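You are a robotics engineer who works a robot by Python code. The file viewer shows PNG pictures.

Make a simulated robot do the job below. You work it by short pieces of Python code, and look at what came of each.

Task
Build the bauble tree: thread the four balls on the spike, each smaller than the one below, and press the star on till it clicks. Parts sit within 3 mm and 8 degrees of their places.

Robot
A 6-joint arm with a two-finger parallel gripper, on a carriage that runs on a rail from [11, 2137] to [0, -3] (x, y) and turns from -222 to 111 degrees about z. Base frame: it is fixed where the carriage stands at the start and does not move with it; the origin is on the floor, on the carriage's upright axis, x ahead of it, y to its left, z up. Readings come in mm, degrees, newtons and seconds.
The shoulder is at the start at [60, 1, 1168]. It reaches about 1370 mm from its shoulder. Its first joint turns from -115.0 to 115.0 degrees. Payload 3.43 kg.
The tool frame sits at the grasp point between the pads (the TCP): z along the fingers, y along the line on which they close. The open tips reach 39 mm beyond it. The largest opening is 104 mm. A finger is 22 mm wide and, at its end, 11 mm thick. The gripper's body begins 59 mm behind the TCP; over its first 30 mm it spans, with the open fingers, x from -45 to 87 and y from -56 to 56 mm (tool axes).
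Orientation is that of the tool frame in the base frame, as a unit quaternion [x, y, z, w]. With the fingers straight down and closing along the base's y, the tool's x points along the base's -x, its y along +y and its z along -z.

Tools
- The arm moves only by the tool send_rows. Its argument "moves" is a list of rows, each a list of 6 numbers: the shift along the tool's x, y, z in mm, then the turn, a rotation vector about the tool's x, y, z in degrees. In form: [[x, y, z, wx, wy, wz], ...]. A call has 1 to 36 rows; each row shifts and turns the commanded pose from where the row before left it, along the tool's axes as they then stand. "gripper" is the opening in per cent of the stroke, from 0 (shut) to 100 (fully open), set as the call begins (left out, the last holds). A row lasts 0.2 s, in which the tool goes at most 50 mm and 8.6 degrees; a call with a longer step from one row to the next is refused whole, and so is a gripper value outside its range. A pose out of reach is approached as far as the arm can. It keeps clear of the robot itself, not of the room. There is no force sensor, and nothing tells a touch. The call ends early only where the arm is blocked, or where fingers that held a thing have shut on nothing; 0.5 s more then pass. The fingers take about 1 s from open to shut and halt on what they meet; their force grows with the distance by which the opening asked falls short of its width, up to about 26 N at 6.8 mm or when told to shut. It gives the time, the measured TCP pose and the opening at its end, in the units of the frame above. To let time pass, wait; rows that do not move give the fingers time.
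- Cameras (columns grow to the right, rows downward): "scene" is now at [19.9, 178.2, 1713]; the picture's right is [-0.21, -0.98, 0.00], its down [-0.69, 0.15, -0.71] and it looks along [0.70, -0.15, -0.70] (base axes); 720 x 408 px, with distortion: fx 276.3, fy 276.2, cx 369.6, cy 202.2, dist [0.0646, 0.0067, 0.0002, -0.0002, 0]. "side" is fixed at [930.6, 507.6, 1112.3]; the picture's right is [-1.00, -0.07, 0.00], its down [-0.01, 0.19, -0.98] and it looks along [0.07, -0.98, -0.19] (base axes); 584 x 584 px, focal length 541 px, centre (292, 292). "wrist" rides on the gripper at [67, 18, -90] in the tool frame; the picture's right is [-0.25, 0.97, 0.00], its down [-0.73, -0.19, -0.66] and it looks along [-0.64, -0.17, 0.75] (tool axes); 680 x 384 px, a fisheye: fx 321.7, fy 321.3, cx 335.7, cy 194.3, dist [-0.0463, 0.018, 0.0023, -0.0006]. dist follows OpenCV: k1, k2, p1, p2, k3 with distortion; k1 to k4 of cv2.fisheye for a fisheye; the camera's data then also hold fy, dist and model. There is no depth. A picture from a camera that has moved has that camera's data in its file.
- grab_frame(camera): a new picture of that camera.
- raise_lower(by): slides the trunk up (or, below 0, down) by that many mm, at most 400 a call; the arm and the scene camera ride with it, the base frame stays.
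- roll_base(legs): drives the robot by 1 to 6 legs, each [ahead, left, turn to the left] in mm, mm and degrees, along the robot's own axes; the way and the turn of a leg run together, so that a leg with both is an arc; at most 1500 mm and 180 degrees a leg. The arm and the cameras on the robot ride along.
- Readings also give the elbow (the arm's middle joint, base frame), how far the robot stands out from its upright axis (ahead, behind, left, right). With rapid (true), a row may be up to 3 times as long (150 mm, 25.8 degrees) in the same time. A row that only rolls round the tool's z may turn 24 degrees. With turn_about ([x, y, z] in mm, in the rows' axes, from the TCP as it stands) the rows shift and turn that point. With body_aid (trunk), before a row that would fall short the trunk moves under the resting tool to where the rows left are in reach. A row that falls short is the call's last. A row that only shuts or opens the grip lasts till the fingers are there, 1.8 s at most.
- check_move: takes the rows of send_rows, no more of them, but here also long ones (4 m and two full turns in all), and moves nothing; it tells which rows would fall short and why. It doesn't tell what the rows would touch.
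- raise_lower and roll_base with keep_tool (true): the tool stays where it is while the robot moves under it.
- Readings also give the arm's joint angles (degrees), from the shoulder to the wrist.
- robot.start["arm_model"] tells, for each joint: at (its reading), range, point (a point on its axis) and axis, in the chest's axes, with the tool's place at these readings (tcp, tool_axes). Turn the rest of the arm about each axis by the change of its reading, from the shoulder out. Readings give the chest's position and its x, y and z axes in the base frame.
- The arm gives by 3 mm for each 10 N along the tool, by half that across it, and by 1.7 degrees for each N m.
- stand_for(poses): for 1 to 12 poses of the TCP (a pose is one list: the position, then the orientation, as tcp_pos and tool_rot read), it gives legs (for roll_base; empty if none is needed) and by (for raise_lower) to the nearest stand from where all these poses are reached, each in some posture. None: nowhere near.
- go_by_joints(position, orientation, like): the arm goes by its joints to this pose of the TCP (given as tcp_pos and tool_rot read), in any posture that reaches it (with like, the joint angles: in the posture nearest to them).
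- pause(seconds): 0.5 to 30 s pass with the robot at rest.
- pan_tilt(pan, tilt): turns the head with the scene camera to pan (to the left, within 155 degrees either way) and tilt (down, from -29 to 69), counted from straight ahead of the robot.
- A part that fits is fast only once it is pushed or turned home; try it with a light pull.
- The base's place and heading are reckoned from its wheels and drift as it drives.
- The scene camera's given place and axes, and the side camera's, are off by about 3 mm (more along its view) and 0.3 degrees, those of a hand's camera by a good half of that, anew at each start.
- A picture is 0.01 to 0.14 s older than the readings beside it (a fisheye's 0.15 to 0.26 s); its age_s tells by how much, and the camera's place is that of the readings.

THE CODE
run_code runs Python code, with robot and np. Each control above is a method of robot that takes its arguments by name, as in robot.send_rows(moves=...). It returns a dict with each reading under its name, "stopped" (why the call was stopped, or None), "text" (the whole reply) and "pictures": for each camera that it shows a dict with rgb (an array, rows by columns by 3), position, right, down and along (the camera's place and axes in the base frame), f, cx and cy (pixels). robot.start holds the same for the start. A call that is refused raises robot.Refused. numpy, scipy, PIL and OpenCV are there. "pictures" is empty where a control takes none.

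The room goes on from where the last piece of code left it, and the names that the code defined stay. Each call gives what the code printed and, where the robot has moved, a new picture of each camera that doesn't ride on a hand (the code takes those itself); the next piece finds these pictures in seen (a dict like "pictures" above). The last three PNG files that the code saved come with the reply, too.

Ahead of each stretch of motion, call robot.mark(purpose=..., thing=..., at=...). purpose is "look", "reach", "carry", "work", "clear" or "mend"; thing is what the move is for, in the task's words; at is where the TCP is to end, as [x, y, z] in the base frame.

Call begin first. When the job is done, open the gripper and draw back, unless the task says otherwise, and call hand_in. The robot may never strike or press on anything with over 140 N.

Request:
begin()

```text
The code runs in /workdir/runs/start0.
clock: 0.0
tcp_pos: [680.5, -202.9, 1067.5]
tool_rot: [0.0, 1.0, -0.001, 0.0]
width: 104.1
joint angles: [18.2, 36.4, 0.0, 122.9, -0.1, 20.7, -18.0]
elbow: [481.4, -137.6, 1699.9]
trunk travel left (down, up): [-783.0, 207.0]
robot x, y, heading: [-3.6, 2.9, -0.0]
stands out: [748.0, 247.0, 2367.0, 270.0]
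chest position: [-1.0, 1.1, 1168.0]
chest axes: [[1.0, 0.0, 0.0], [0.0, 1.0, 0.0], [0.0, 0.0, 1.0]]
head pan, tilt: [-12.0, 44.5]
at 0 s; pictures: scene, side
```

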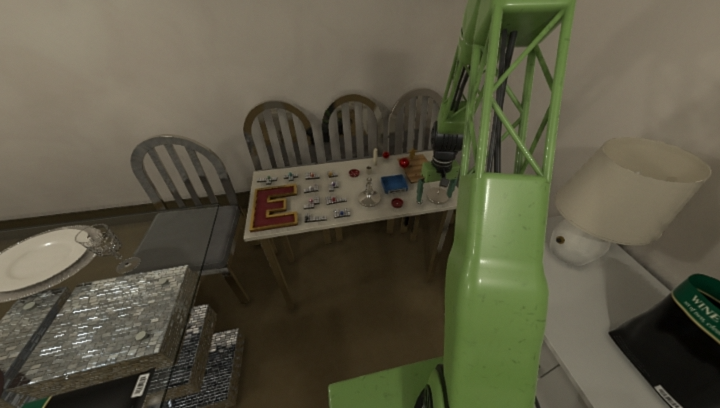

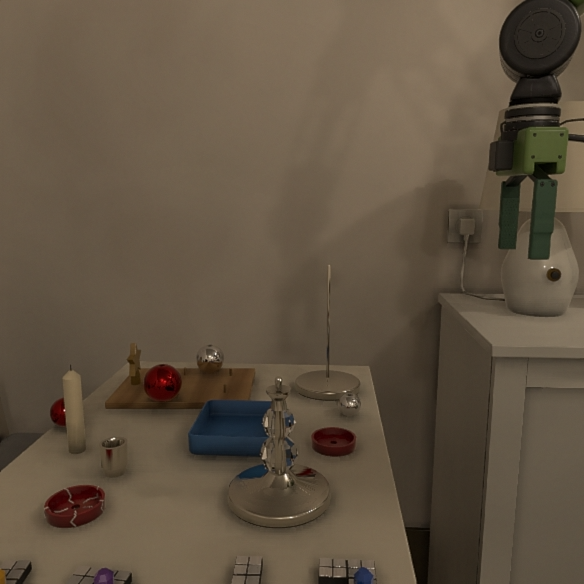

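```python
from PIL import Image
import cv2
print(robot.start.keys())
print(robot.start['text'])
print(robot.start['arm_model'])
for k,p in robot.start['pictures'].items():
    print(k,{a:b for a,b in p.items() if a!='rgb'})
w=robot.grab_frame(camera='wrist')
print(w['text'])
p=w['pictures']['wrist']
print({a:b for a,b in p.items() if a!='rgb'})
def crop(p,box,s,name):
    im=Image.fromarray(p['rgb'] if isinstance(p,dict) else p).crop(box)
    im=im.resize((int(im.width*s),int(im.height*s)),Image.BICUBIC); im.save(name)
crop(p,(0,0,680,384),2,'w.png')
crop(robot.start['pictures']['scene'],(330,130,480,230),8,'s.png')
crop(robot.start['pictures']['side'],(30,240,400,500),4,'d.png')
```

```text
dict_keys(['stopped', 'text', 'clock', 'tcp_pos', 'tool_rot', 'width', 'joint angles', 'elbow', 'trunk travel left (down, up)', 'robot x, y, heading', 'stands out', 'chest position', 'chest axes', 'head pan, tilt', 'pictures', 'arm_model'])
clock: 0.0
tcp_pos: [680.5, -202.9, 1067.5]
tool_rot: [0.0, 1.0, -0.001, 0.0]
width: 104.1
joint angles: [18.2, 36.4, 0.0, 122.9, -0.1, 20.7, -18.0]
elbow: [481.4, -137.6, 1699.9]
trunk travel left (down, up): [-783.0, 207.0]
robot x, y, heading: [-3.6, 2.9, -0.0]
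stands out: [748.0, 247.0, 2367.0, 270.0]
chest position: [-1.0, 1.1, 1168.0]
chest axes: [[1.0, 0.0, 0.0], [0.0, 1.0, 0.0], [0.0, 0.0, 1.0]]
head pan, tilt: [-12.0, 44.5]
{'at': [18.16, 36.38, 0.0, 122.88, -0.15, 20.73, -18.01], 'range': [[-112.0, 112.0], [-18.0, 155.0], [0.0, 0.0], [2.0, 147.0], [-164.0, 164.0], [-115.0, 115.0], [-172.0, 172.0]], 'point': [[60.0, 0.0, -100.0], [60.0, 0.0, 0.0], [176.7, -38.3, 166.7], [484.3, -139.2, 528.0], [575.1, -169.0, 406.8], [680.4, -203.5, 114.3], [680.4, -203.6, 44.3]], 'axis': [[0.0, 0.0, -1.0], [0.3117, 0.9502, 0.0], [0.0, 0.0, 0.0], [0.3117, 0.9502, 0.0], [0.3366, -0.1104, -0.9352], [0.3094, 0.9509, -0.0009], [-0.0001, -0.0009, -1.0]], 'slides': [False, False, False, False, False, False, False], 'tcp': [680.4, -203.7, -100.2], 'tool_axes': [[-1.0, 0.0002, 0.0001], [0.0002, 1.0, -0.0009], [-0.0001, -0.0009, -1.0]]}
scene {'position': array([  19.9,  178.2, 1713. ]), 'right': array([-0.2085, -0.978 ,  0.    ]), 'down': array([-0.6852,  0.1461, -0.7135]), 'along': array([ 0.6978, -0.1488, -0.7006]), 'f': 276.3, 'cx': 369.6, 'cy': 202.2, 'fy': 276.2, 'dist': array([ 0.0646,  0.0067,  0.0002, -0.0002,  0.    ]), 'model': 'radial', 'age_s': 0.032}
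wrist {'position': array([ 613.2, -183.9, 1158.5]), 'right': array([ 0.2525,  0.9676, -0.0028]), 'down': array([ 0.73  , -0.1885,  0.6569]), 'along': array([ 0.6351, -0.168 , -0.754 ]), 'f': 321.7, 'cx': 335.7, 'cy': 194.3, 'fy': 321.3, 'dist': array([-0.0463,  0.018 ,  0.0023, -0.0006]), 'model': 'fisheye', 'age_s': 0.228}
side {'position': array([ 930.6,  507.6, 1112.3]), 'right': array([-0.9977, -0.0672,  0.    ]), 'down': array([-0.0127,  0.1883, -0.982 ]), 'along': array([ 0.066 , -0.9798, -0.1887]), 'f': 540.6, 'cx': 292.0, 'cy': 292.0, 'age_s': 0.036}
taken
{'position': array([ 613.2, -183.9, 1158.5]), 'right': array([ 0.2525,  0.9676, -0.0028]), 'down': array([ 0.73  , -0.1885,  0.6569]), 'along': array([ 0.6351, -0.168 , -0.754 ]), 'f': 321.7, 'cx': 335.7, 'cy': 194.3, 'fy': 321.3, 'dist': array([-0.0463,  0.018 ,  0.0023, -0.0006]), 'model': 'fisheye', 'age_s': 0.228}
at 0 s; pictures: w.png, s.png, d.png
```

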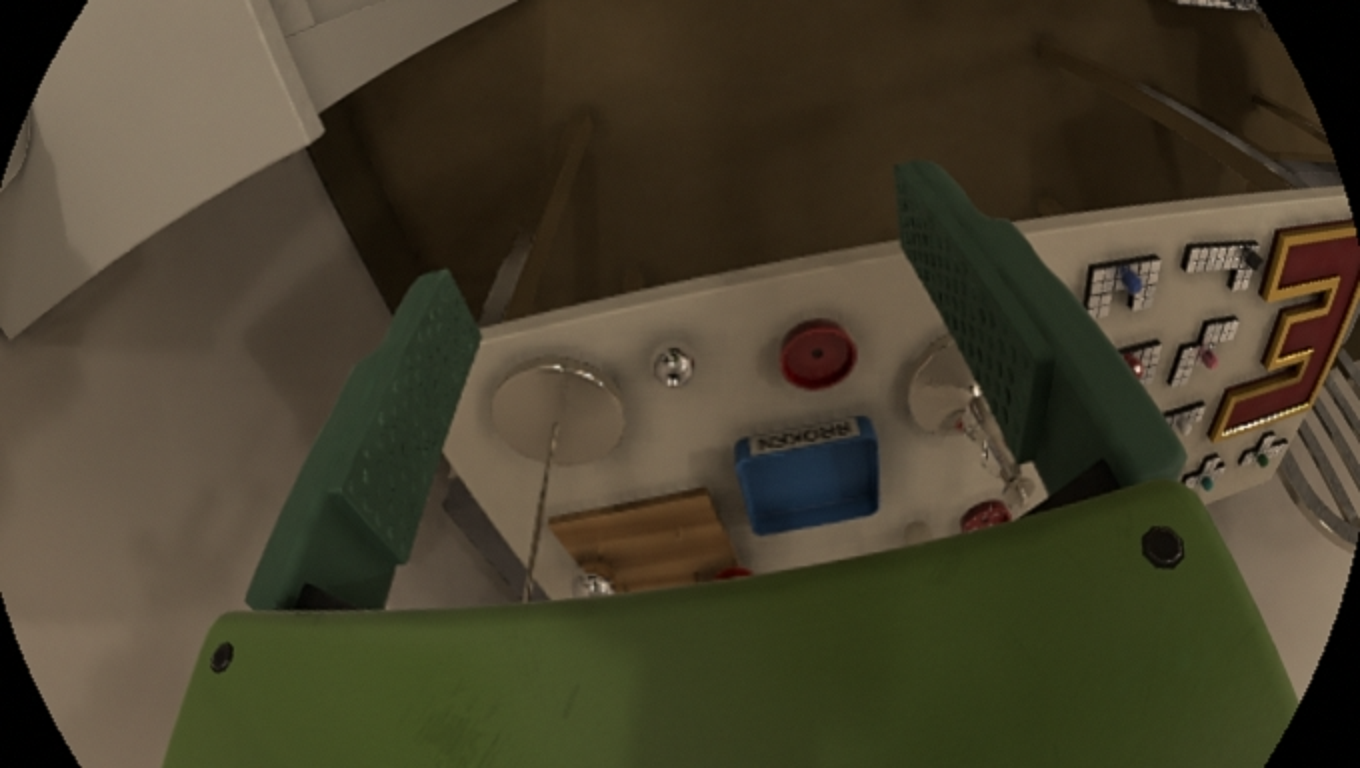

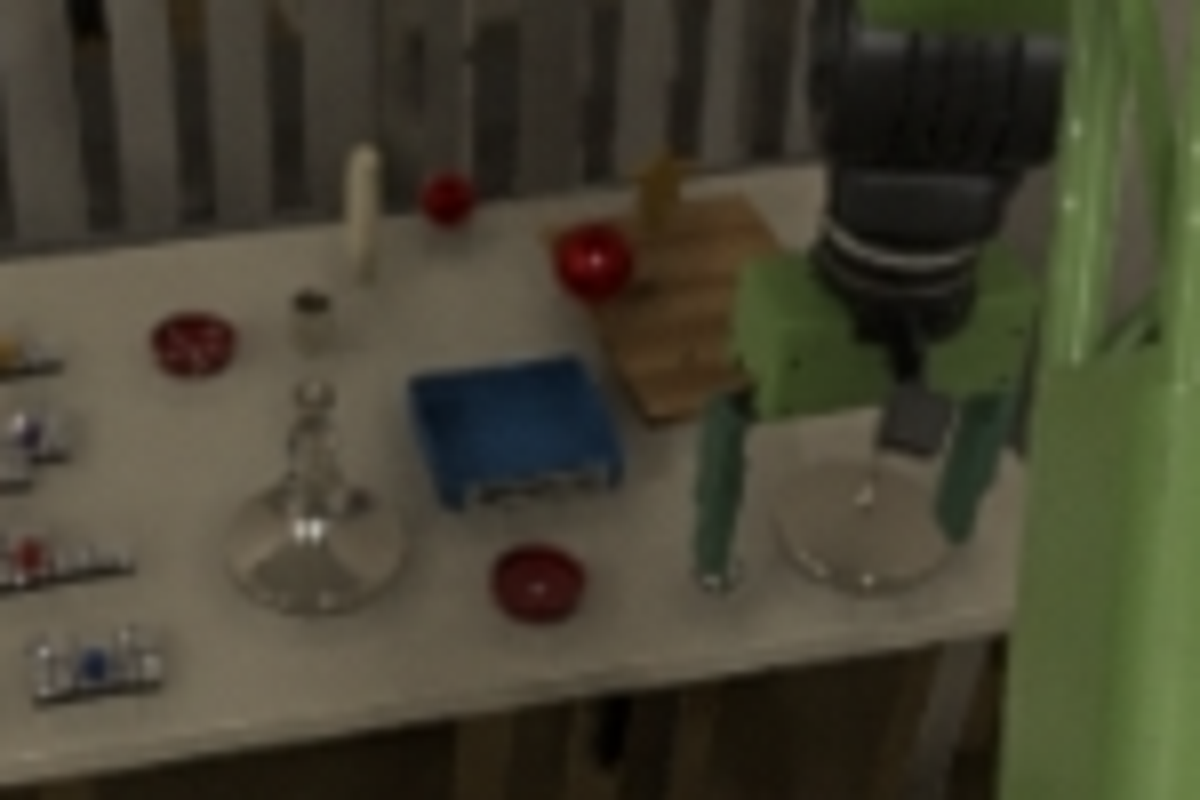

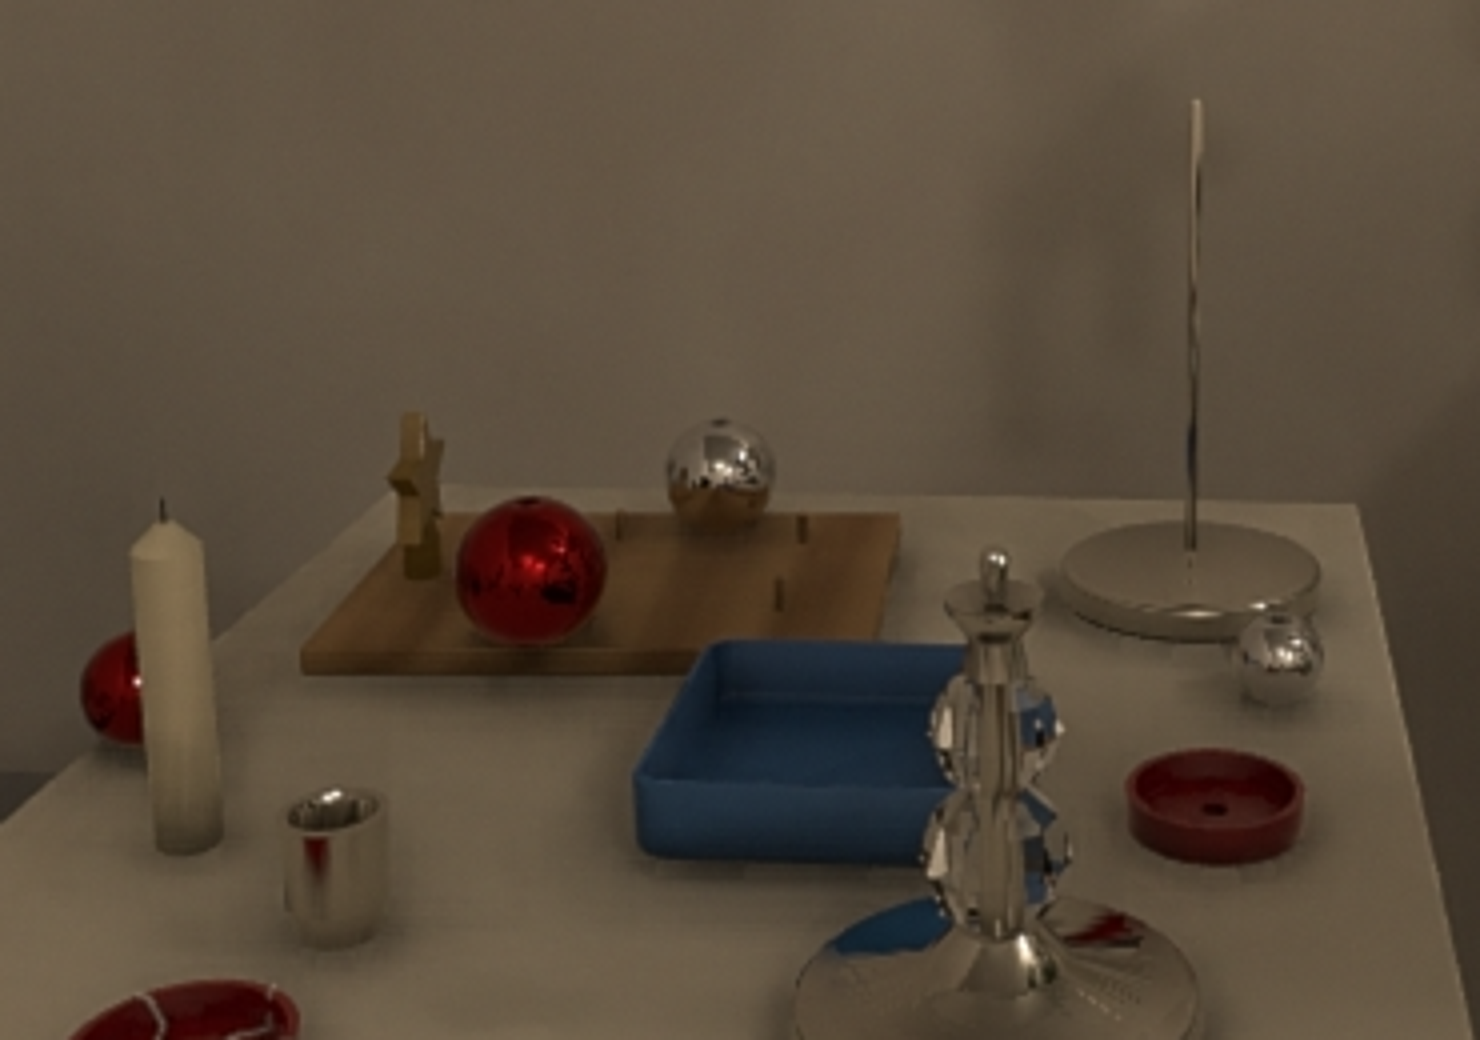

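```python
from scipy.spatial.transform import Rotation as Rot
from scipy.optimize import least_squares
def KK(p): return np.array([[p['f'],0,p['cx']],[0,p.get('fy',p['f']),p['cy']],[0,0,1.]])
def RR(p): return np.array([p['right'],p['down'],p['along']],float)
def ray(p,uv):
    pt=np.array([[uv]],float)
    m=p.get('model')
    if m=='fisheye': n=cv2.fisheye.undistortPoints(pt,KK(p),np.array(p['dist'],float))[0,0]
    elif m: n=cv2.undistortPoints(pt,KK(p),np.array(p['dist'],float))[0,0]
    else: n=np.array([(uv[0]-p['cx'])/p['f'],(uv[1]-p['cy'])/p['f']])
    d=RR(p).T@np.array([n[0],n[1],1.]); return d/np.linalg.norm(d)
def proj(p,X):
    X=np.atleast_2d(np.array(X,float)); c=(X-p['position'])@RR(p).T
    m=p.get('model')
    if m=='fisheye':
        r=np.hypot(c[:,0],c[:,1]); th=np.arctan2(r,c[:,2]); k=p['dist']
        td=th*(1+k[0]*th**2+k[1]*th**4+k[2]*th**6+k[3]*th**8)
        s=td/np.maximum(r,1e-9)
        o=np.c_[p['cx']+p['f']*s*c[:,0],p['cy']+p['fy']*s*c[:,1]]
    elif m: o=cv2.projectPoints(c,np.zeros(3),np.zeros(3),KK(p),np.array(p['dist'],float))[0][:,0]
    else: o=np.c_[p['cx']+p['f']*c[:,0]/c[:,2],p['cy']+p['f']*c[:,1]/c[:,2]]
    return o if len(o)>1 else o[0]
def tri(obs):
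    A=np.zeros((3,3));b=np.zeros(3)
    for p,uv in obs:
        d=ray(p,uv);M=np.eye(3)-np.outer(d,d);A+=M;b+=M@p['position']
    X=np.linalg.solve(A,b)
    return X.round(1),[ (proj(p,X)-uv).round(1) for p,uv in obs]
def onz(p,uv,z):
    d=ray(p,uv); return p['position']+d*(z-p['position'][2])/d[2]
S0=robot.start['pictures']['scene'];D0=robot.start['pictures']['side'];W0=p
s=lambda x,y:(S0,(330+x/8-.5,130+y/8-.5))
d=lambda x,y:(D0,(30+x/4-.5,240+y/4-.5))
ww=lambda x,y:(W0,(x/2-.5,y/2-.5))
print('bigred',tri([s(595,262),d(531,570)]))
print('smallred',tri([s(448,198),d(137,688)]))
print('smallsilver',tri([ww(674,367),d(1278,659)]))
print('silver',tri([ww(592,594),d(721,473)]))
print('spike base',tri([s(866,503),d(1191,552),ww(556,424)]))
print('dish',tri([s(538,588),d(1215,809),ww(818,353)]))
print('star',tri([s(659,190),d(417,485)]))
print('star base',tri([s(655,226),d(422,576)]))
print('candle top',tri([s(366,148),d(164,520)]))
print('candle bottom',tri([s(362,276),d(189,843)]))
print('crystal top',tri([s(314,388),d(994,560),ww(1022,492)]))
print('board corner',tri([s(648,420),d(878,648),ww(708,490)]))
print('board corner',tri([d(900,515),ww(550,522)]))
print('table corner',tri([d(1358,505),ww(370,355)]))
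# average several frames
def avg(cam,n=6):
    ps=[robot.grab_frame(camera=cam)['pictures'][cam] for i in range(n)]
    q=dict(ps[-1]); q['rgb']=np.mean([a['rgb'].astype(float) for a in ps],0).round().astype(np.uint8); 
    print(cam,'diff',np.abs(ps[0]['rgb'].astype(float)-ps[-1]['rgb']).mean())
    return q
D1=avg('side',3)
```

```text
bigred (array([1177.9, -258.5,  819.8]), [array([ 0. , -0.7]), array([1.4, 1.9])])
smallred (array([1299.1, -187.6,  799.5]), [array([-0. , -0.6]), array([1.3, 1.8])])
smallsilver (array([ 897.3, -257.9,  795.7]), [array([ 0. , -0.4]), array([-0.3, -0.3])])
silver (array([1141.6, -407.4,  818.7]), [array([ 0.1, -2.2]), array([-1.2, -2.3])])
spike base (array([ 929. , -359.4,  798.7]), [array([ 0.7, -0.2]), array([0.4, 0.6]), array([1.8, 0. ])])
dish (array([ 919.5, -150.2,  783.5]), [array([ 0.7, -1. ]), array([1.1, 2.8]), array([ 1.3, -1.1])])
star (array([1243.4, -323.9,  828.1]), [array([-0. , -1.2]), array([2.4, 3.3])])
star base (array([1246.6, -326.5,  790.8]), [array([ 0. , -0.6]), array([1.1, 1.5])])
candle top (array([1245.7, -113.6,  887.5]), [array([-0.1, -0.8]), array([2.1, 2.8])])
candle bottom (array([1246.5, -113. ,  780.5]), [array([ 0. , -0.6]), array([1.4, 2. ])])
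crystal top (array([978.5, -25.4, 910.6]), [array([ 0.7, -0.8]), array([2.5, 5.7]), array([1.6, 1.7])])
board corner (array([1046.2, -261.4,  790. ]), [array([ 0.9, -0.9]), array([1.1, 2.5]), array([ 2.1, -0.4])])
board corner (array([1060.8, -424.2,  789.5]), [array([0.5, 0.7]), array([-0.1,  0.8])])
table corner (array([ 845.4, -509.7,  768.7]), [array([1.5, 1.5]), array([-0.2,  2.4])])
side diff 0.8080500953900044
at 0 s; pictures: none, as the robot has not moved
```

```python
D1=avg('side',12); S1=avg('scene',12); W1=avg('wrist',12)
def crop(p,box,s,name,gain=1.0,pts=None,gamma=1.0):
    a=(p['rgb'] if isinstance(p,dict) else p)
    a=np.clip(255*(a/255.*gain)**gamma,0,255).astype(np.uint8)
    im=Image.fromarray(a).crop(box)
    im=im.resize((int(im.width*s),int(im.height*s)),Image.BICUBIC)
    a=np.array(im)
    if pts is not None:
        for u,v in np.atleast_2d(pts):
            cv2.circle(a,(int(round((u+.5-box[0])*s)),int(round((v+.5-box[1])*s))),2,(0,255,255),-1)
    if name: Image.fromarray(a).save(name)
    return a
crop(D1,(110,330,260,415),10,'a.png',1.8)
crop(D1,(280,250,380,425),7,'b.png',1.6)
crop(W1,(230,150,400,310),7,'c.png',1.6)
```

```text
side diff 0.8074470663664227
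scene diff 0.8247061092955701
wrist diff 2.3592996834150326
at 0 s; pictures: a.png, b.png, c.png
```

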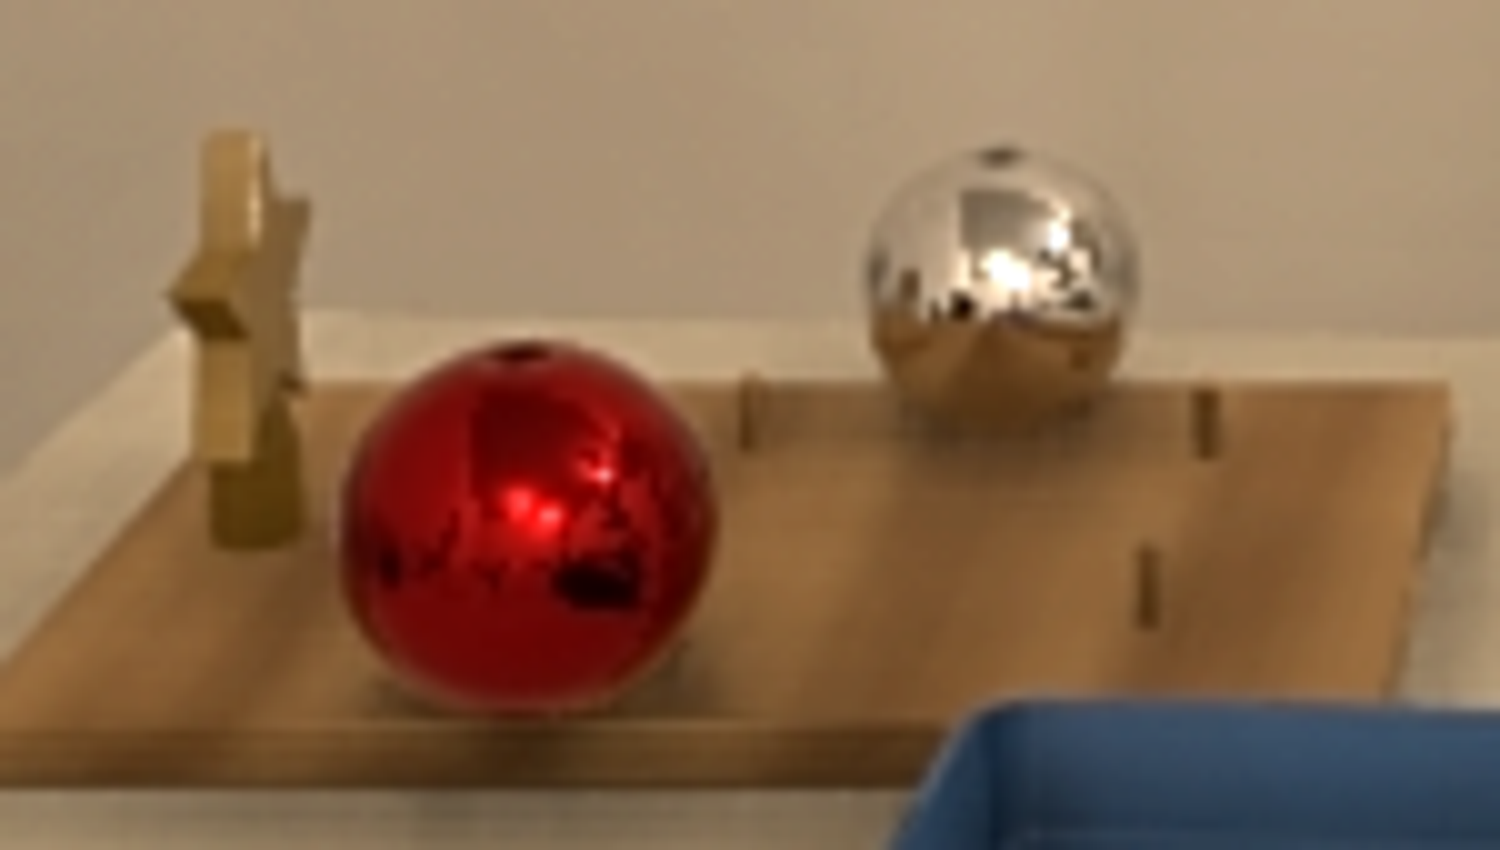

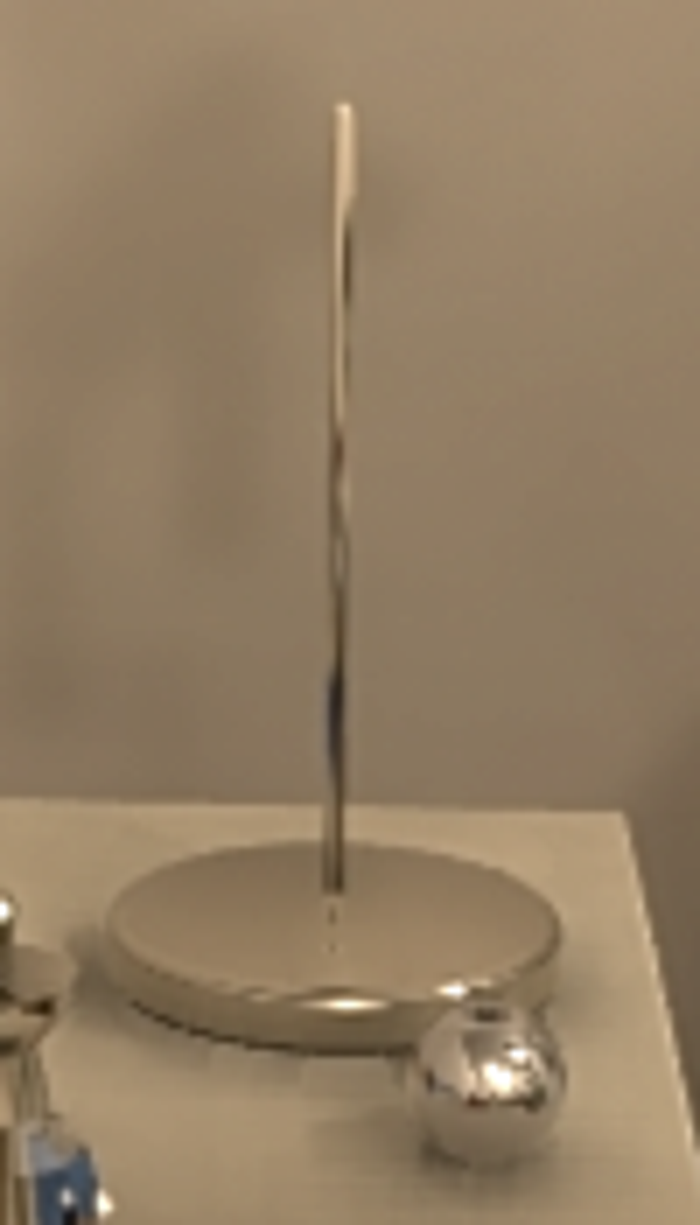

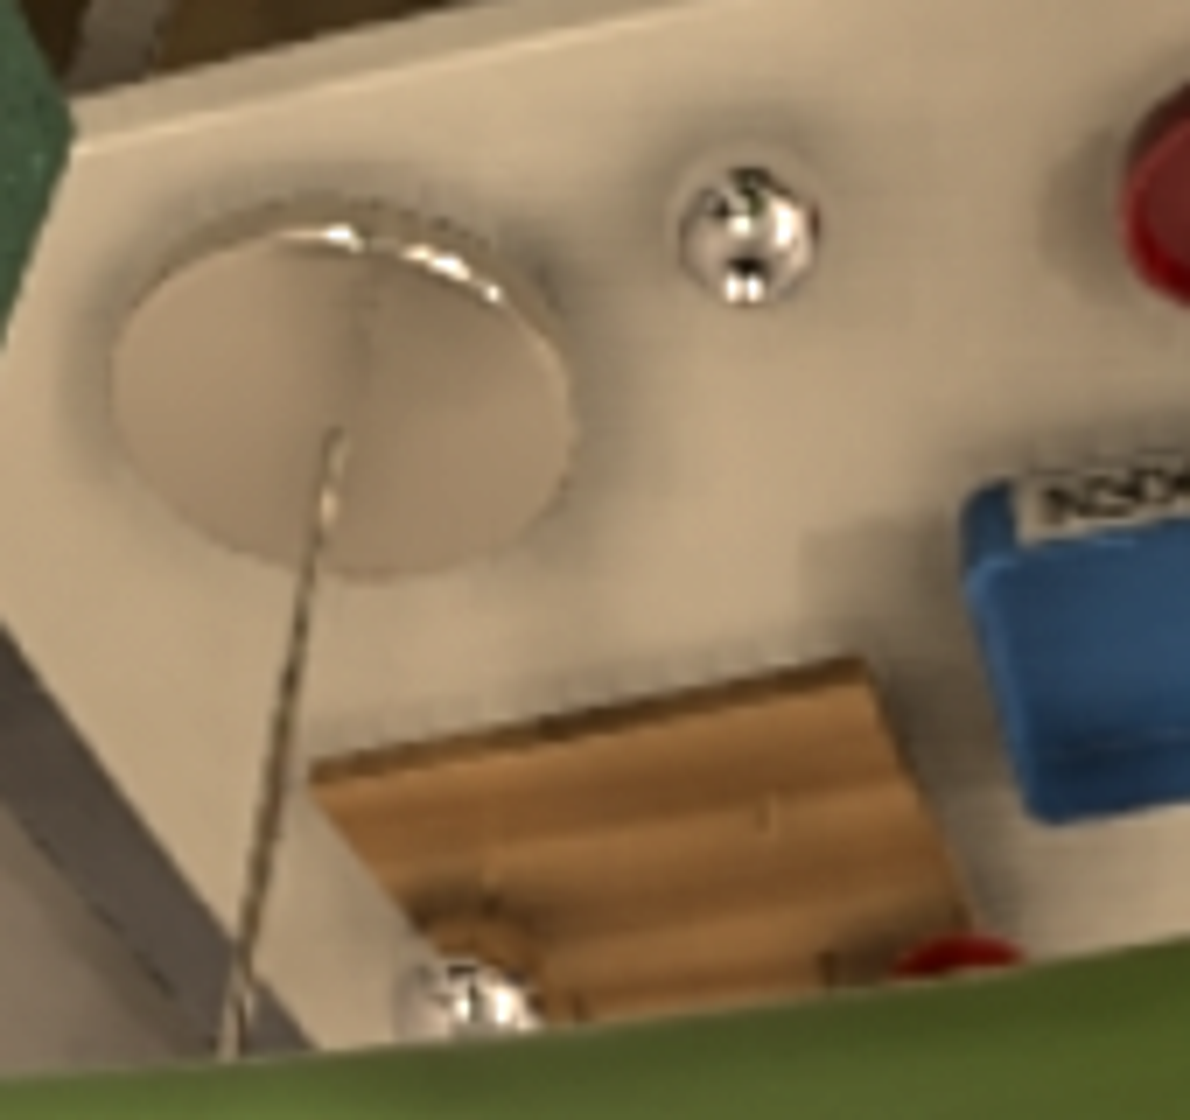

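```python
st=robot.start
def pose(r): return np.array(r['tcp_pos'],float),Rot.from_quat(r['tool_rot']).as_matrix()
P,R=pose(st)
pts=[P+R@np.array(v) for v in [(0,0,0),(11,52,39),(-11,52,39),(11,-52,39),(-11,-52,39),(-45,56,-59),(87,56,-59),(-45,56,-89),(87,56,-89),(67,18,-90),(0,0,-214)]]
crop(D1,(470,0,584,280),5,'a.png',1.8,pts=proj(D1,pts))
pts=[P+R@np.array((x,y,z)) for x in (-11,11) for y in (-52,52) for z in (39,20,0,-20)]
crop(W1,(0,0,680,384),2,'b.png',1.5,pts=proj(W1,pts))
crop(S1,(400,0,600,260),4,'c.png',1.5)
for n,uv in dict(bin_nl=(640,770),bin_fl=(718,642)).items(): print(n,onz(*d(*uv),810))
print(tri([s(410,378),d(638,772)]),tri([s(580,357),d(716,643)]))
print(tri([s(445,480),ww(878,436)]),tri([s(620,457),ww(737,464)]))
print('spike tip', [ (z,onz(D1,(280+344/7-.5,250+102/7-.5),z)) for z in (985,988,991)])
for uv in [(750,450),(1208,457),(1148,627),(256,535)]: print('peg',onz(D1,(110+uv[0]/10-.5,330+uv[1]/10-.5),791))
```

```text
bin_nl [1102.4765993  -119.02319197  810.        ]
bin_fl [1100.7589483  -224.31935531  810.        ]
(array([1098.4, -111.1,  809. ]), [array([ 0.1, -0.9]), array([2.1, 3.1])]) (array([1099.6, -225.9,  805.4]), [array([ 0.1, -0.8]), array([1.6, 2.3])])
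(array([1009.8, -111.8,  794.5]), [array([-0. , -0.4]), array([-0.2, -1.2])]) (array([1036. , -236.1,  770. ]), [array([-0. , -0.6]), array([-0.2, -1.8])])
spike tip [(985, array([ 929.70516529, -409.61986672,  985.        ])), (988, array([ 929.72625331, -388.00431605,  988.        ])), (991, array([ 929.74734132, -366.38876538,  991.        ]))]
peg [1179.67645462 -382.29303865  791.        ]
peg [1098.81273983 -384.11555601  791.        ]
peg [1094.05171284 -304.05691811  791.        ]
peg [1251.37921633 -335.21849451  791.        ]
at 0 s; pictures: a.png, b.png, c.png
```

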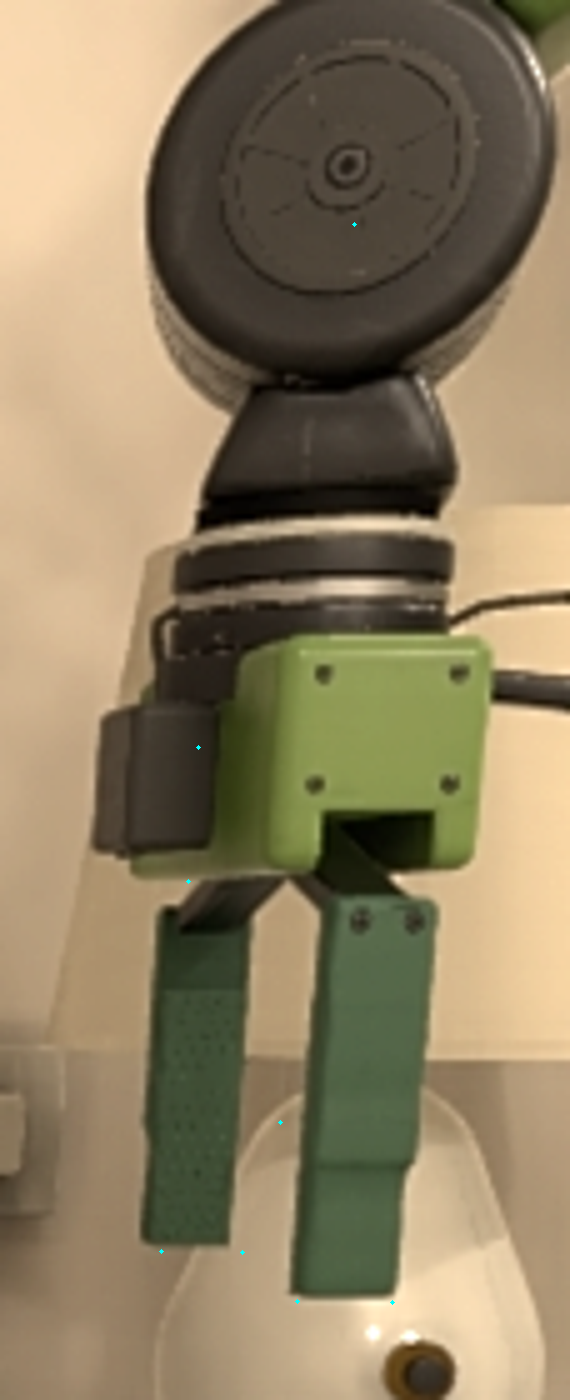

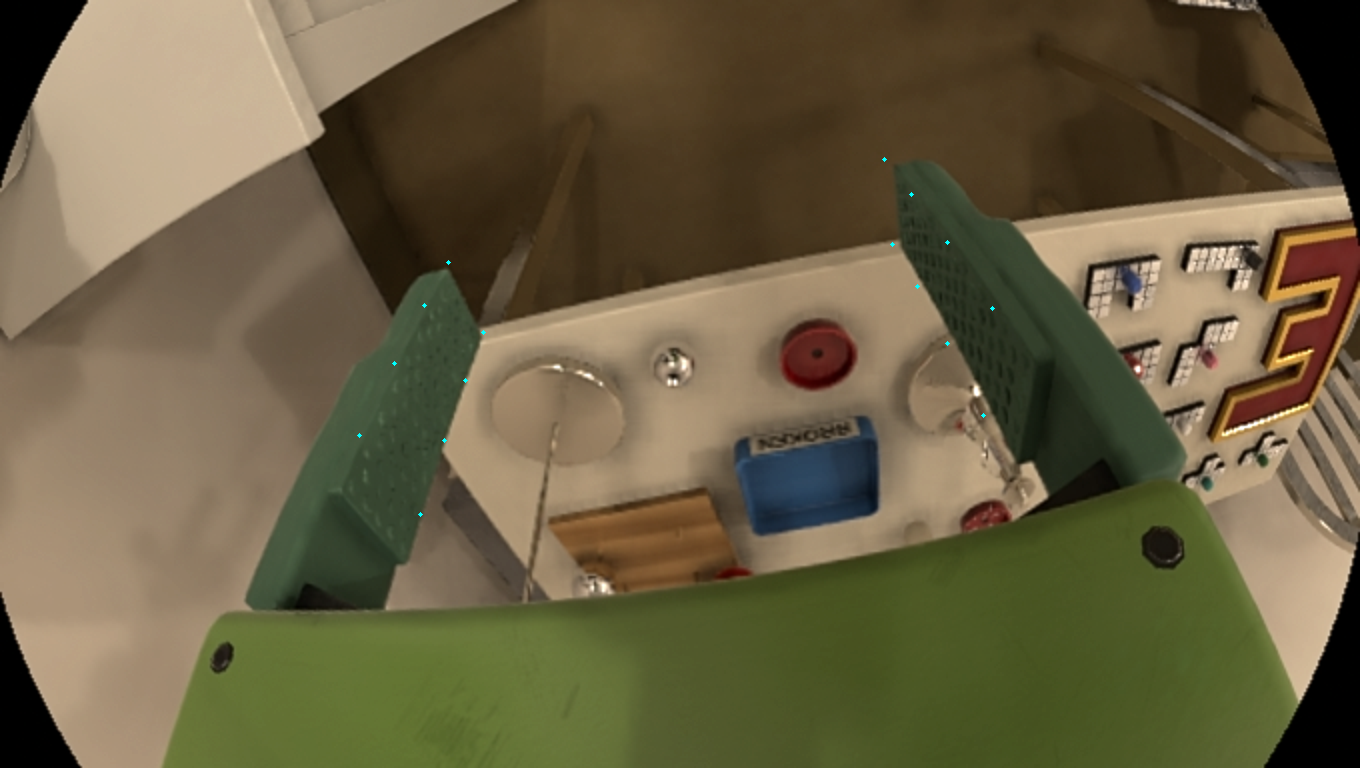

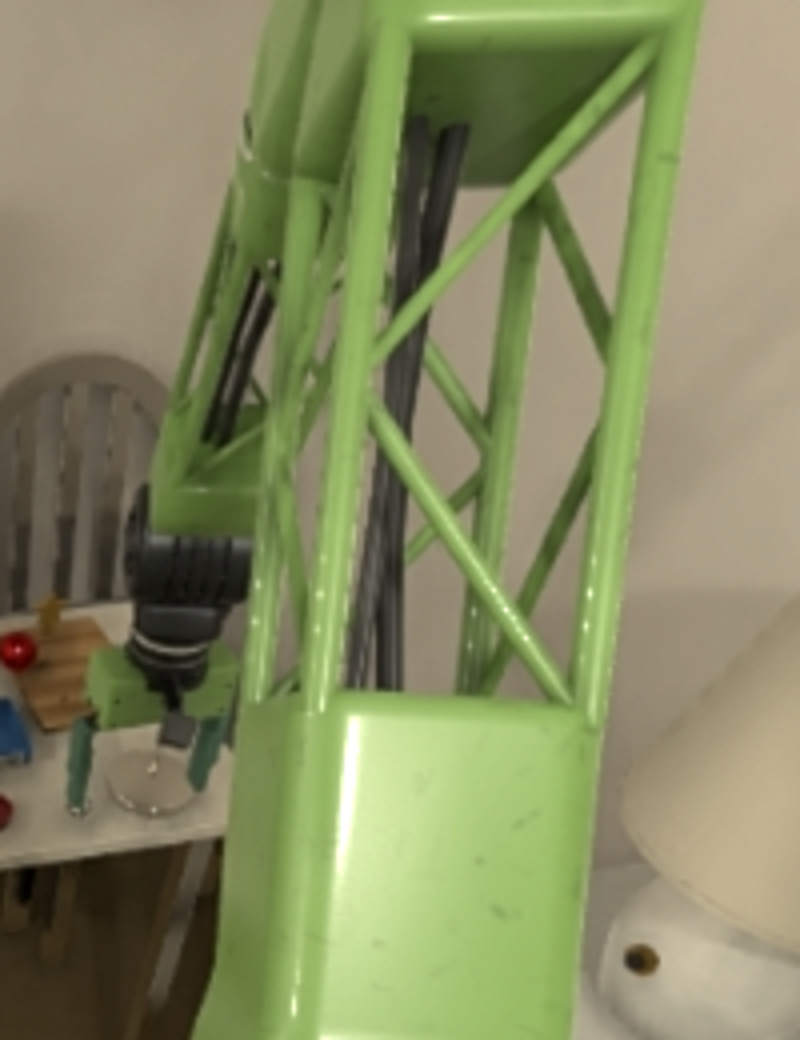

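```python
from scipy.spatial.transform import Slerp
from scipy.interpolate import PchipInterpolator
def Rt(yaw,th):
    y,t=np.radians([yaw,th]); z=np.array([np.sin(t)*np.cos(y),np.sin(t)*np.sin(y),-np.cos(t)]); yy=np.array([-np.sin(y),np.cos(y),0])
    return np.c_[np.cross(yy,z),yy,z]
CP,CR=np.array([680.3,-202.6,1067.8]),Rt(0,0)   # commanded pose
def plan(wps,v=42,w=7.0,blend=40,start=None,nmin=2):
    P0,R0=start if start is not None else (CP,CR)
    Ps=np.array([P0]+[np.array(a,float) for a,b in wps]); Rs=Rot.from_matrix(np.array([R0]+[b for a,b in wps]))
    seg=[max(np.linalg.norm(Ps[i+1]-Ps[i])/v,np.degrees((Rs[i].inv()*Rs[i+1]).magnitude())/w,1e-4) for i in range(len(wps))]
    T=np.r_[0,np.cumsum(seg)]; L=T[-1]
    sl=Slerp(T,Rs)
    def at(t):
        h=min(blend/v,t,L-t); ts=np.clip(t+np.linspace(-h,h,21),0,L)
        return np.array([np.interp(ts,T,Ps[:,k]).mean() for k in range(3)]),sl(ts).mean().as_matrix()
    n=nmin
    while True:
        sp=np.array([min(1,(i+1)/3,(n-i)/3.5) for i in range(n)])
        if sp.sum()>=L: break
        n+=1
    ts=np.clip(np.cumsum(sp)/sp.sum()*L,0,L)
    poses=[at(t) for t in ts]; rows=[];p,r=P0,R0
    for a,b in poses:
        rows.append([float(x) for x in np.r_[r.T@(a-p),np.degrees(Rot.from_matrix(r.T@b).as_rotvec())].round(4)]); p,r=a,b
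    return rows,poses
LOG=[]
def go(wps,grip=None,pre=0,**k):
    global CP,CR,last
    rows,poses=plan(wps,**k); rows=[[0]*6]*pre+rows
    kw={} if grip is None else dict(gripper=float(np.clip(grip/104*100,0,100)))
    last=robot.send_rows(moves=rows,**kw)
    CP,CR=poses[-1]; rep(last,len(rows)); return last
def rep(r,n=0):
    P,R=pose(r)
    print(n,'rows stopped',r['stopped'],'cmd',CP.round(1),'err',(P-CP).round(1),'roterr',np.degrees(Rot.from_matrix(R@CR.T).as_rotvec()).round(2),'w',r['width'],'chest',r['chest position'],'q',r['joint angles'])
def grip(mm,n=1):
    global last
    last=robot.send_rows(moves=[[0]*6]*n,gripper=float(mm/104*100)); rep(last); return last
def snap(cam,n=6):
    ps=[robot.grab_frame(camera=cam)['pictures'][cam] for i in range(n+1)][1:]
    q=dict(ps[-1]); q['fl']=np.mean([a['rgb'].astype(float) for a in ps],0); q['rgb']=q['fl'].round().astype(np.uint8)
    q['cmd']=(CP.copy(),CR.copy()); q['read']=pose(last); return q
B1=np.array([1178,-258.5,819.5]); R1=Rt(-13,36)
pre=B1-R1[:,2]*(22+60)+[0,0,25]
wps=[(np.array([930,-215,1040]),Rt(-9,26)),(pre,R1)]
rows,_=plan(wps); print(len(rows)); print(robot.check_move(moves=rows)['text'])
robot.mark(purpose='reach',thing='largest ball',at=list(B1-R1[:,2]*22))
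go(wps,grip=78)
Wa=snap('wrist');Da=snap('side')
crop(Wa,(0,0,680,384),2,'a.png',1.5,pts=proj(Wa,[B1]))
P,R=pose(last)
crop(Da,(40,180,340,440),4,'b.png',1.6,pts=proj(Da,[P+R@np.array((x,y,39)) for x in (-11,11) for y in (-39,39)]))
```

```text
15
every row is in reach
15 rows stopped None cmd [1131.  -247.7  910.8] err [-0.4 -0.4 -0. ] roterr [-0.03  0.26  0.18] w 78.0 chest [-0.9, 1.1, 1168.0] q [13.1, 65.5, 0.0, 75.3, 1.7, 3.4, -2.1]
at 4 s; pictures: scene, side, a.png, b.png
```

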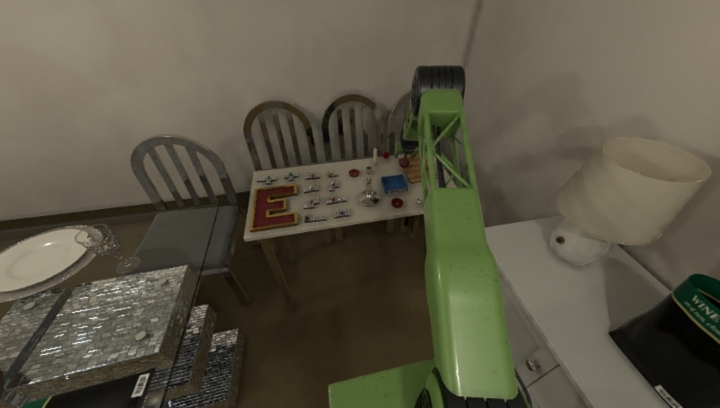

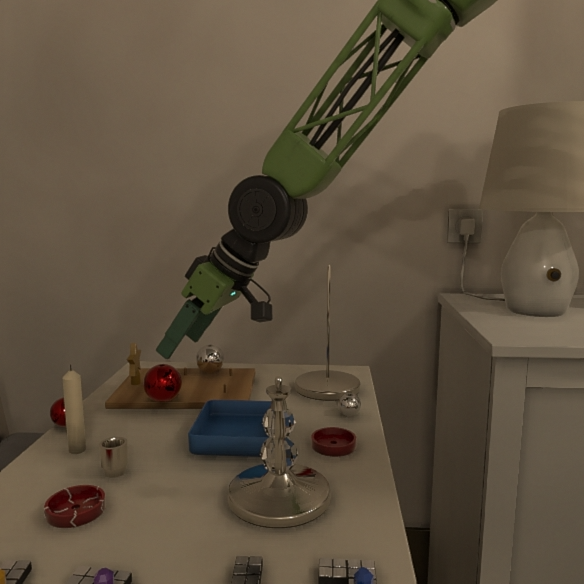

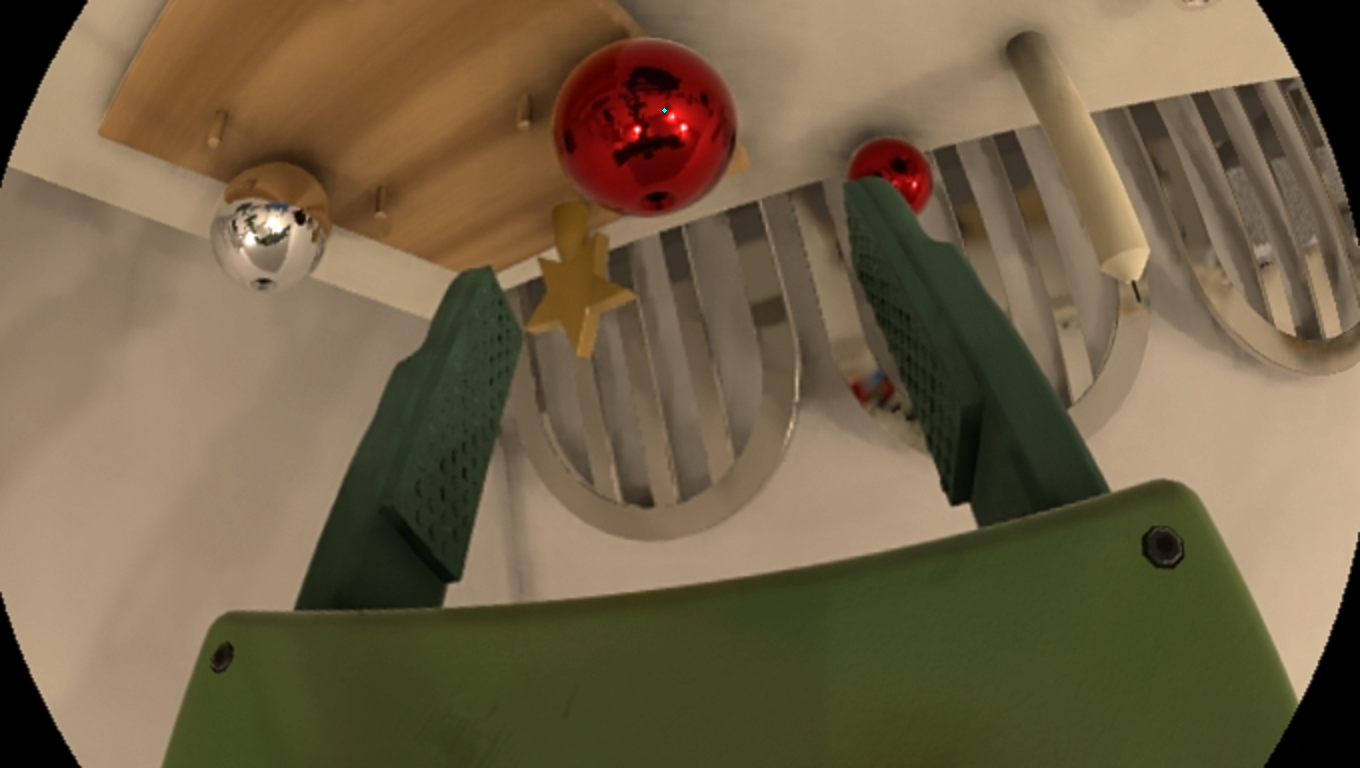

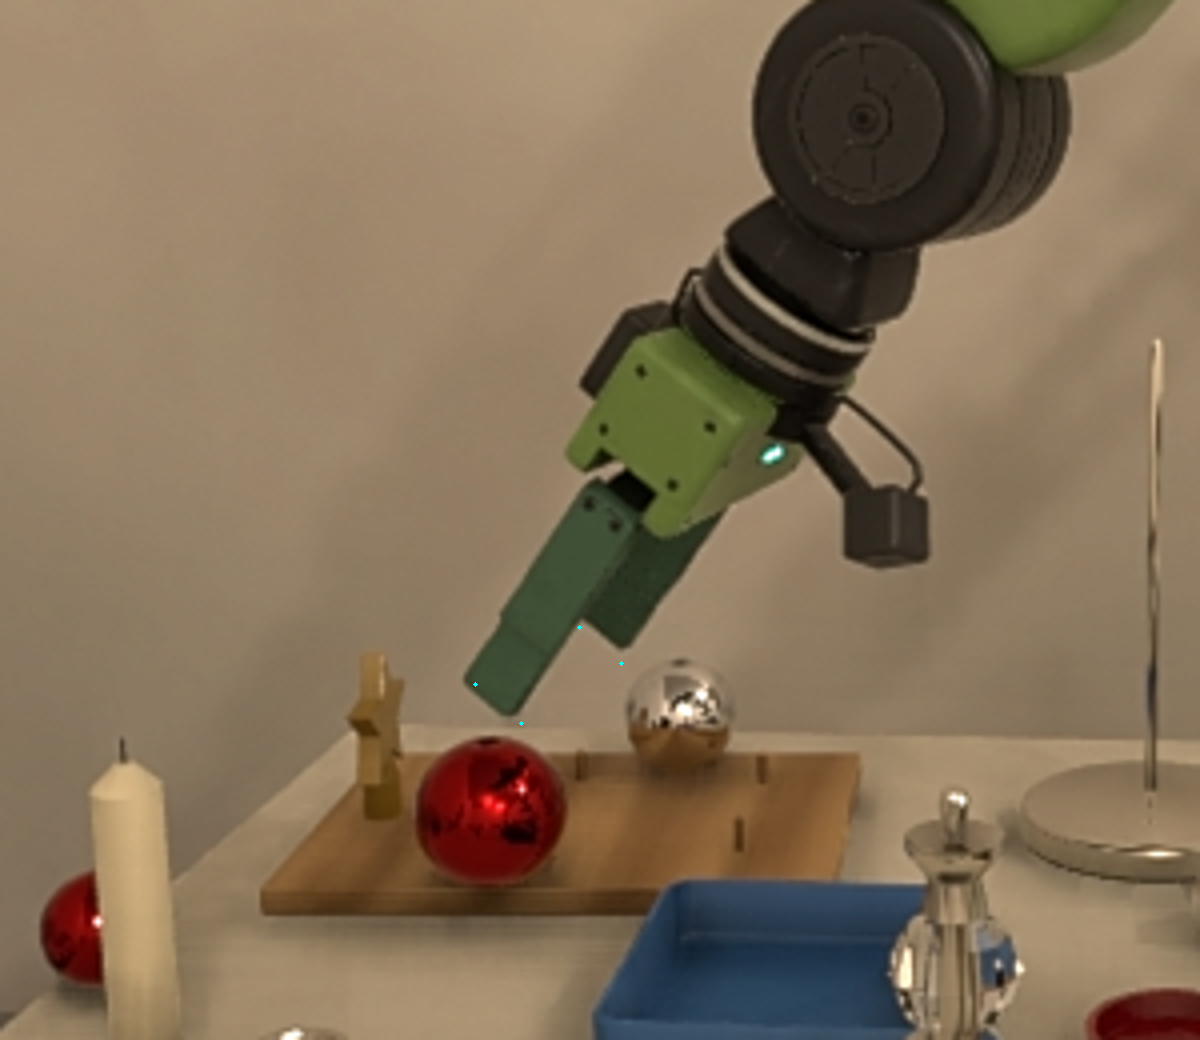

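```python
from scipy.ndimage import map_coordinates, gaussian_filter1d
for Wx,(P,R) in ((W1,pose(st)),(Wa,Wa['read']),(Wa,Wa['cmd'])):
    print(R.T@(Wx['position']-P),(RR(Wx)@R).round(4).tolist())
def basis(c):
    a=np.cross(c,[0,0,1.]);a/=np.linalg.norm(a);return a,np.cross(c,a)
def fitball(p,uv,rpx,span=4,skip=None,it=3,thr=0):
    img=p.get('fl',p['rgb'].astype(float))
    c=ray(p,uv); al=np.arccos(c@ray(p,(uv[0],uv[1]+rpx))); pix=al/rpx
    for k in range(it):
        a,b=basis(c);E=[];U=[]
        for ph in np.radians(np.arange(0,360,4)):
            t=al+np.arange(-span,span+.01,.2)*pix
            D=np.outer(np.cos(t),c)+np.outer(np.sin(t),np.cos(ph)*a+np.sin(ph)*b)
            q=proj(p,p['position']+D*200)
            v=np.array([map_coordinates(img[...,j],[q[:,1],q[:,0]],order=1,mode='nearest') for j in range(3)])
            g=np.linalg.norm(gaussian_filter1d(v,3,axis=1,order=1,mode='nearest'),axis=0); i=g.argmax()
            if 1<i<len(t)-2 and g[i]>thr and not(skip and skip(*q[i])): E.append(D[i]);U.append(q[i])
        E=np.array(E)
        def f(x):
            cc=c+x[0]*pix*a+x[1]*pix*b;cc/=np.linalg.norm(cc);return (np.arccos(E@cc)-al)/pix-x[2]
        r=least_squares(f,[0,0,0],loss='cauchy',f_scale=.4)
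        c=c+r.x[0]*pix*a+r.x[1]*pix*b;c/=np.linalg.norm(c);al+=r.x[2]*pix; span=max(2,span*.7)
    good=np.abs(r.fun)<.6
    return dict(uv=proj(p,p['position']+c*200),al=al,c=c,pts=np.array(U)[good],n=good.sum())
f1=fitball(Wa,(322,63),44); f2=fitball(Wa,(135,113),32); 
g1=fitball(Da,(162.4,382.3),18.7,2); g2=fitball(Da,(209.7,358),13.7,2)
for f in (f1,f2,g1,g2): print(f['uv'],np.sin(f['al']),f['n'])
for f,g in ((f1,g1),(f2,g2)):
    X,e=tri([(Wa,f['uv']),(Da,g['uv'])]); print(X,e,2*np.sin(f['al'])*np.linalg.norm(X-Wa['position']),2*np.sin(g['al'])*np.linalg.norm(X-Da['position']))
crop(Wa,(30,0,390,200),4,'a.png',1.6,pts=np.r_[f1['pts'],f2['pts']])
crop(Wa,(380,0,620,180),5,'b.png',1.6)
crop(Da,(40,320,280,470),6,'c.png',1.6,pts=np.r_[g1['pts'],g2['pts']])
```

```text
[ 67.3         18.81796218 -91.03781796] [[-0.2525, 0.9676, 0.0009], [-0.73, -0.1898, -0.6565], [-0.6351, -0.1665, 0.7543]]
[ 66.93575183  16.56896348 -90.60488164] [[-0.2517, 0.9677, -0.0012], [-0.7286, -0.1903, -0.658], [-0.637, -0.1648, 0.753]]
[ 66.88449396  15.74800991 -91.06647466] [[-0.2483, 0.9686, -0.0007], [-0.7321, -0.1882, -0.6547], [-0.6343, -0.1621, 0.7559]]
[322.20511983  64.01391979] 0.13936047644656077 84
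[135.38306864 112.48666087] 0.09467904145581978 57
[162.18878384 382.07988204] 0.03229097943554275 72
[209.51177901 357.69545641] 0.024551912091752788 60
[1183.1 -267.7  819.5] [array([-0.1, -0.4]), array([-0.1, -0.1])] 57.71893712696964 55.95117111257948
[1139.9 -409.2  813.4] [array([0.5, 0.9]), array([0.3, 0.3])] 50.08386700204096 48.45305861611439
at 4 s; pictures: a.png, b.png, c.png
```

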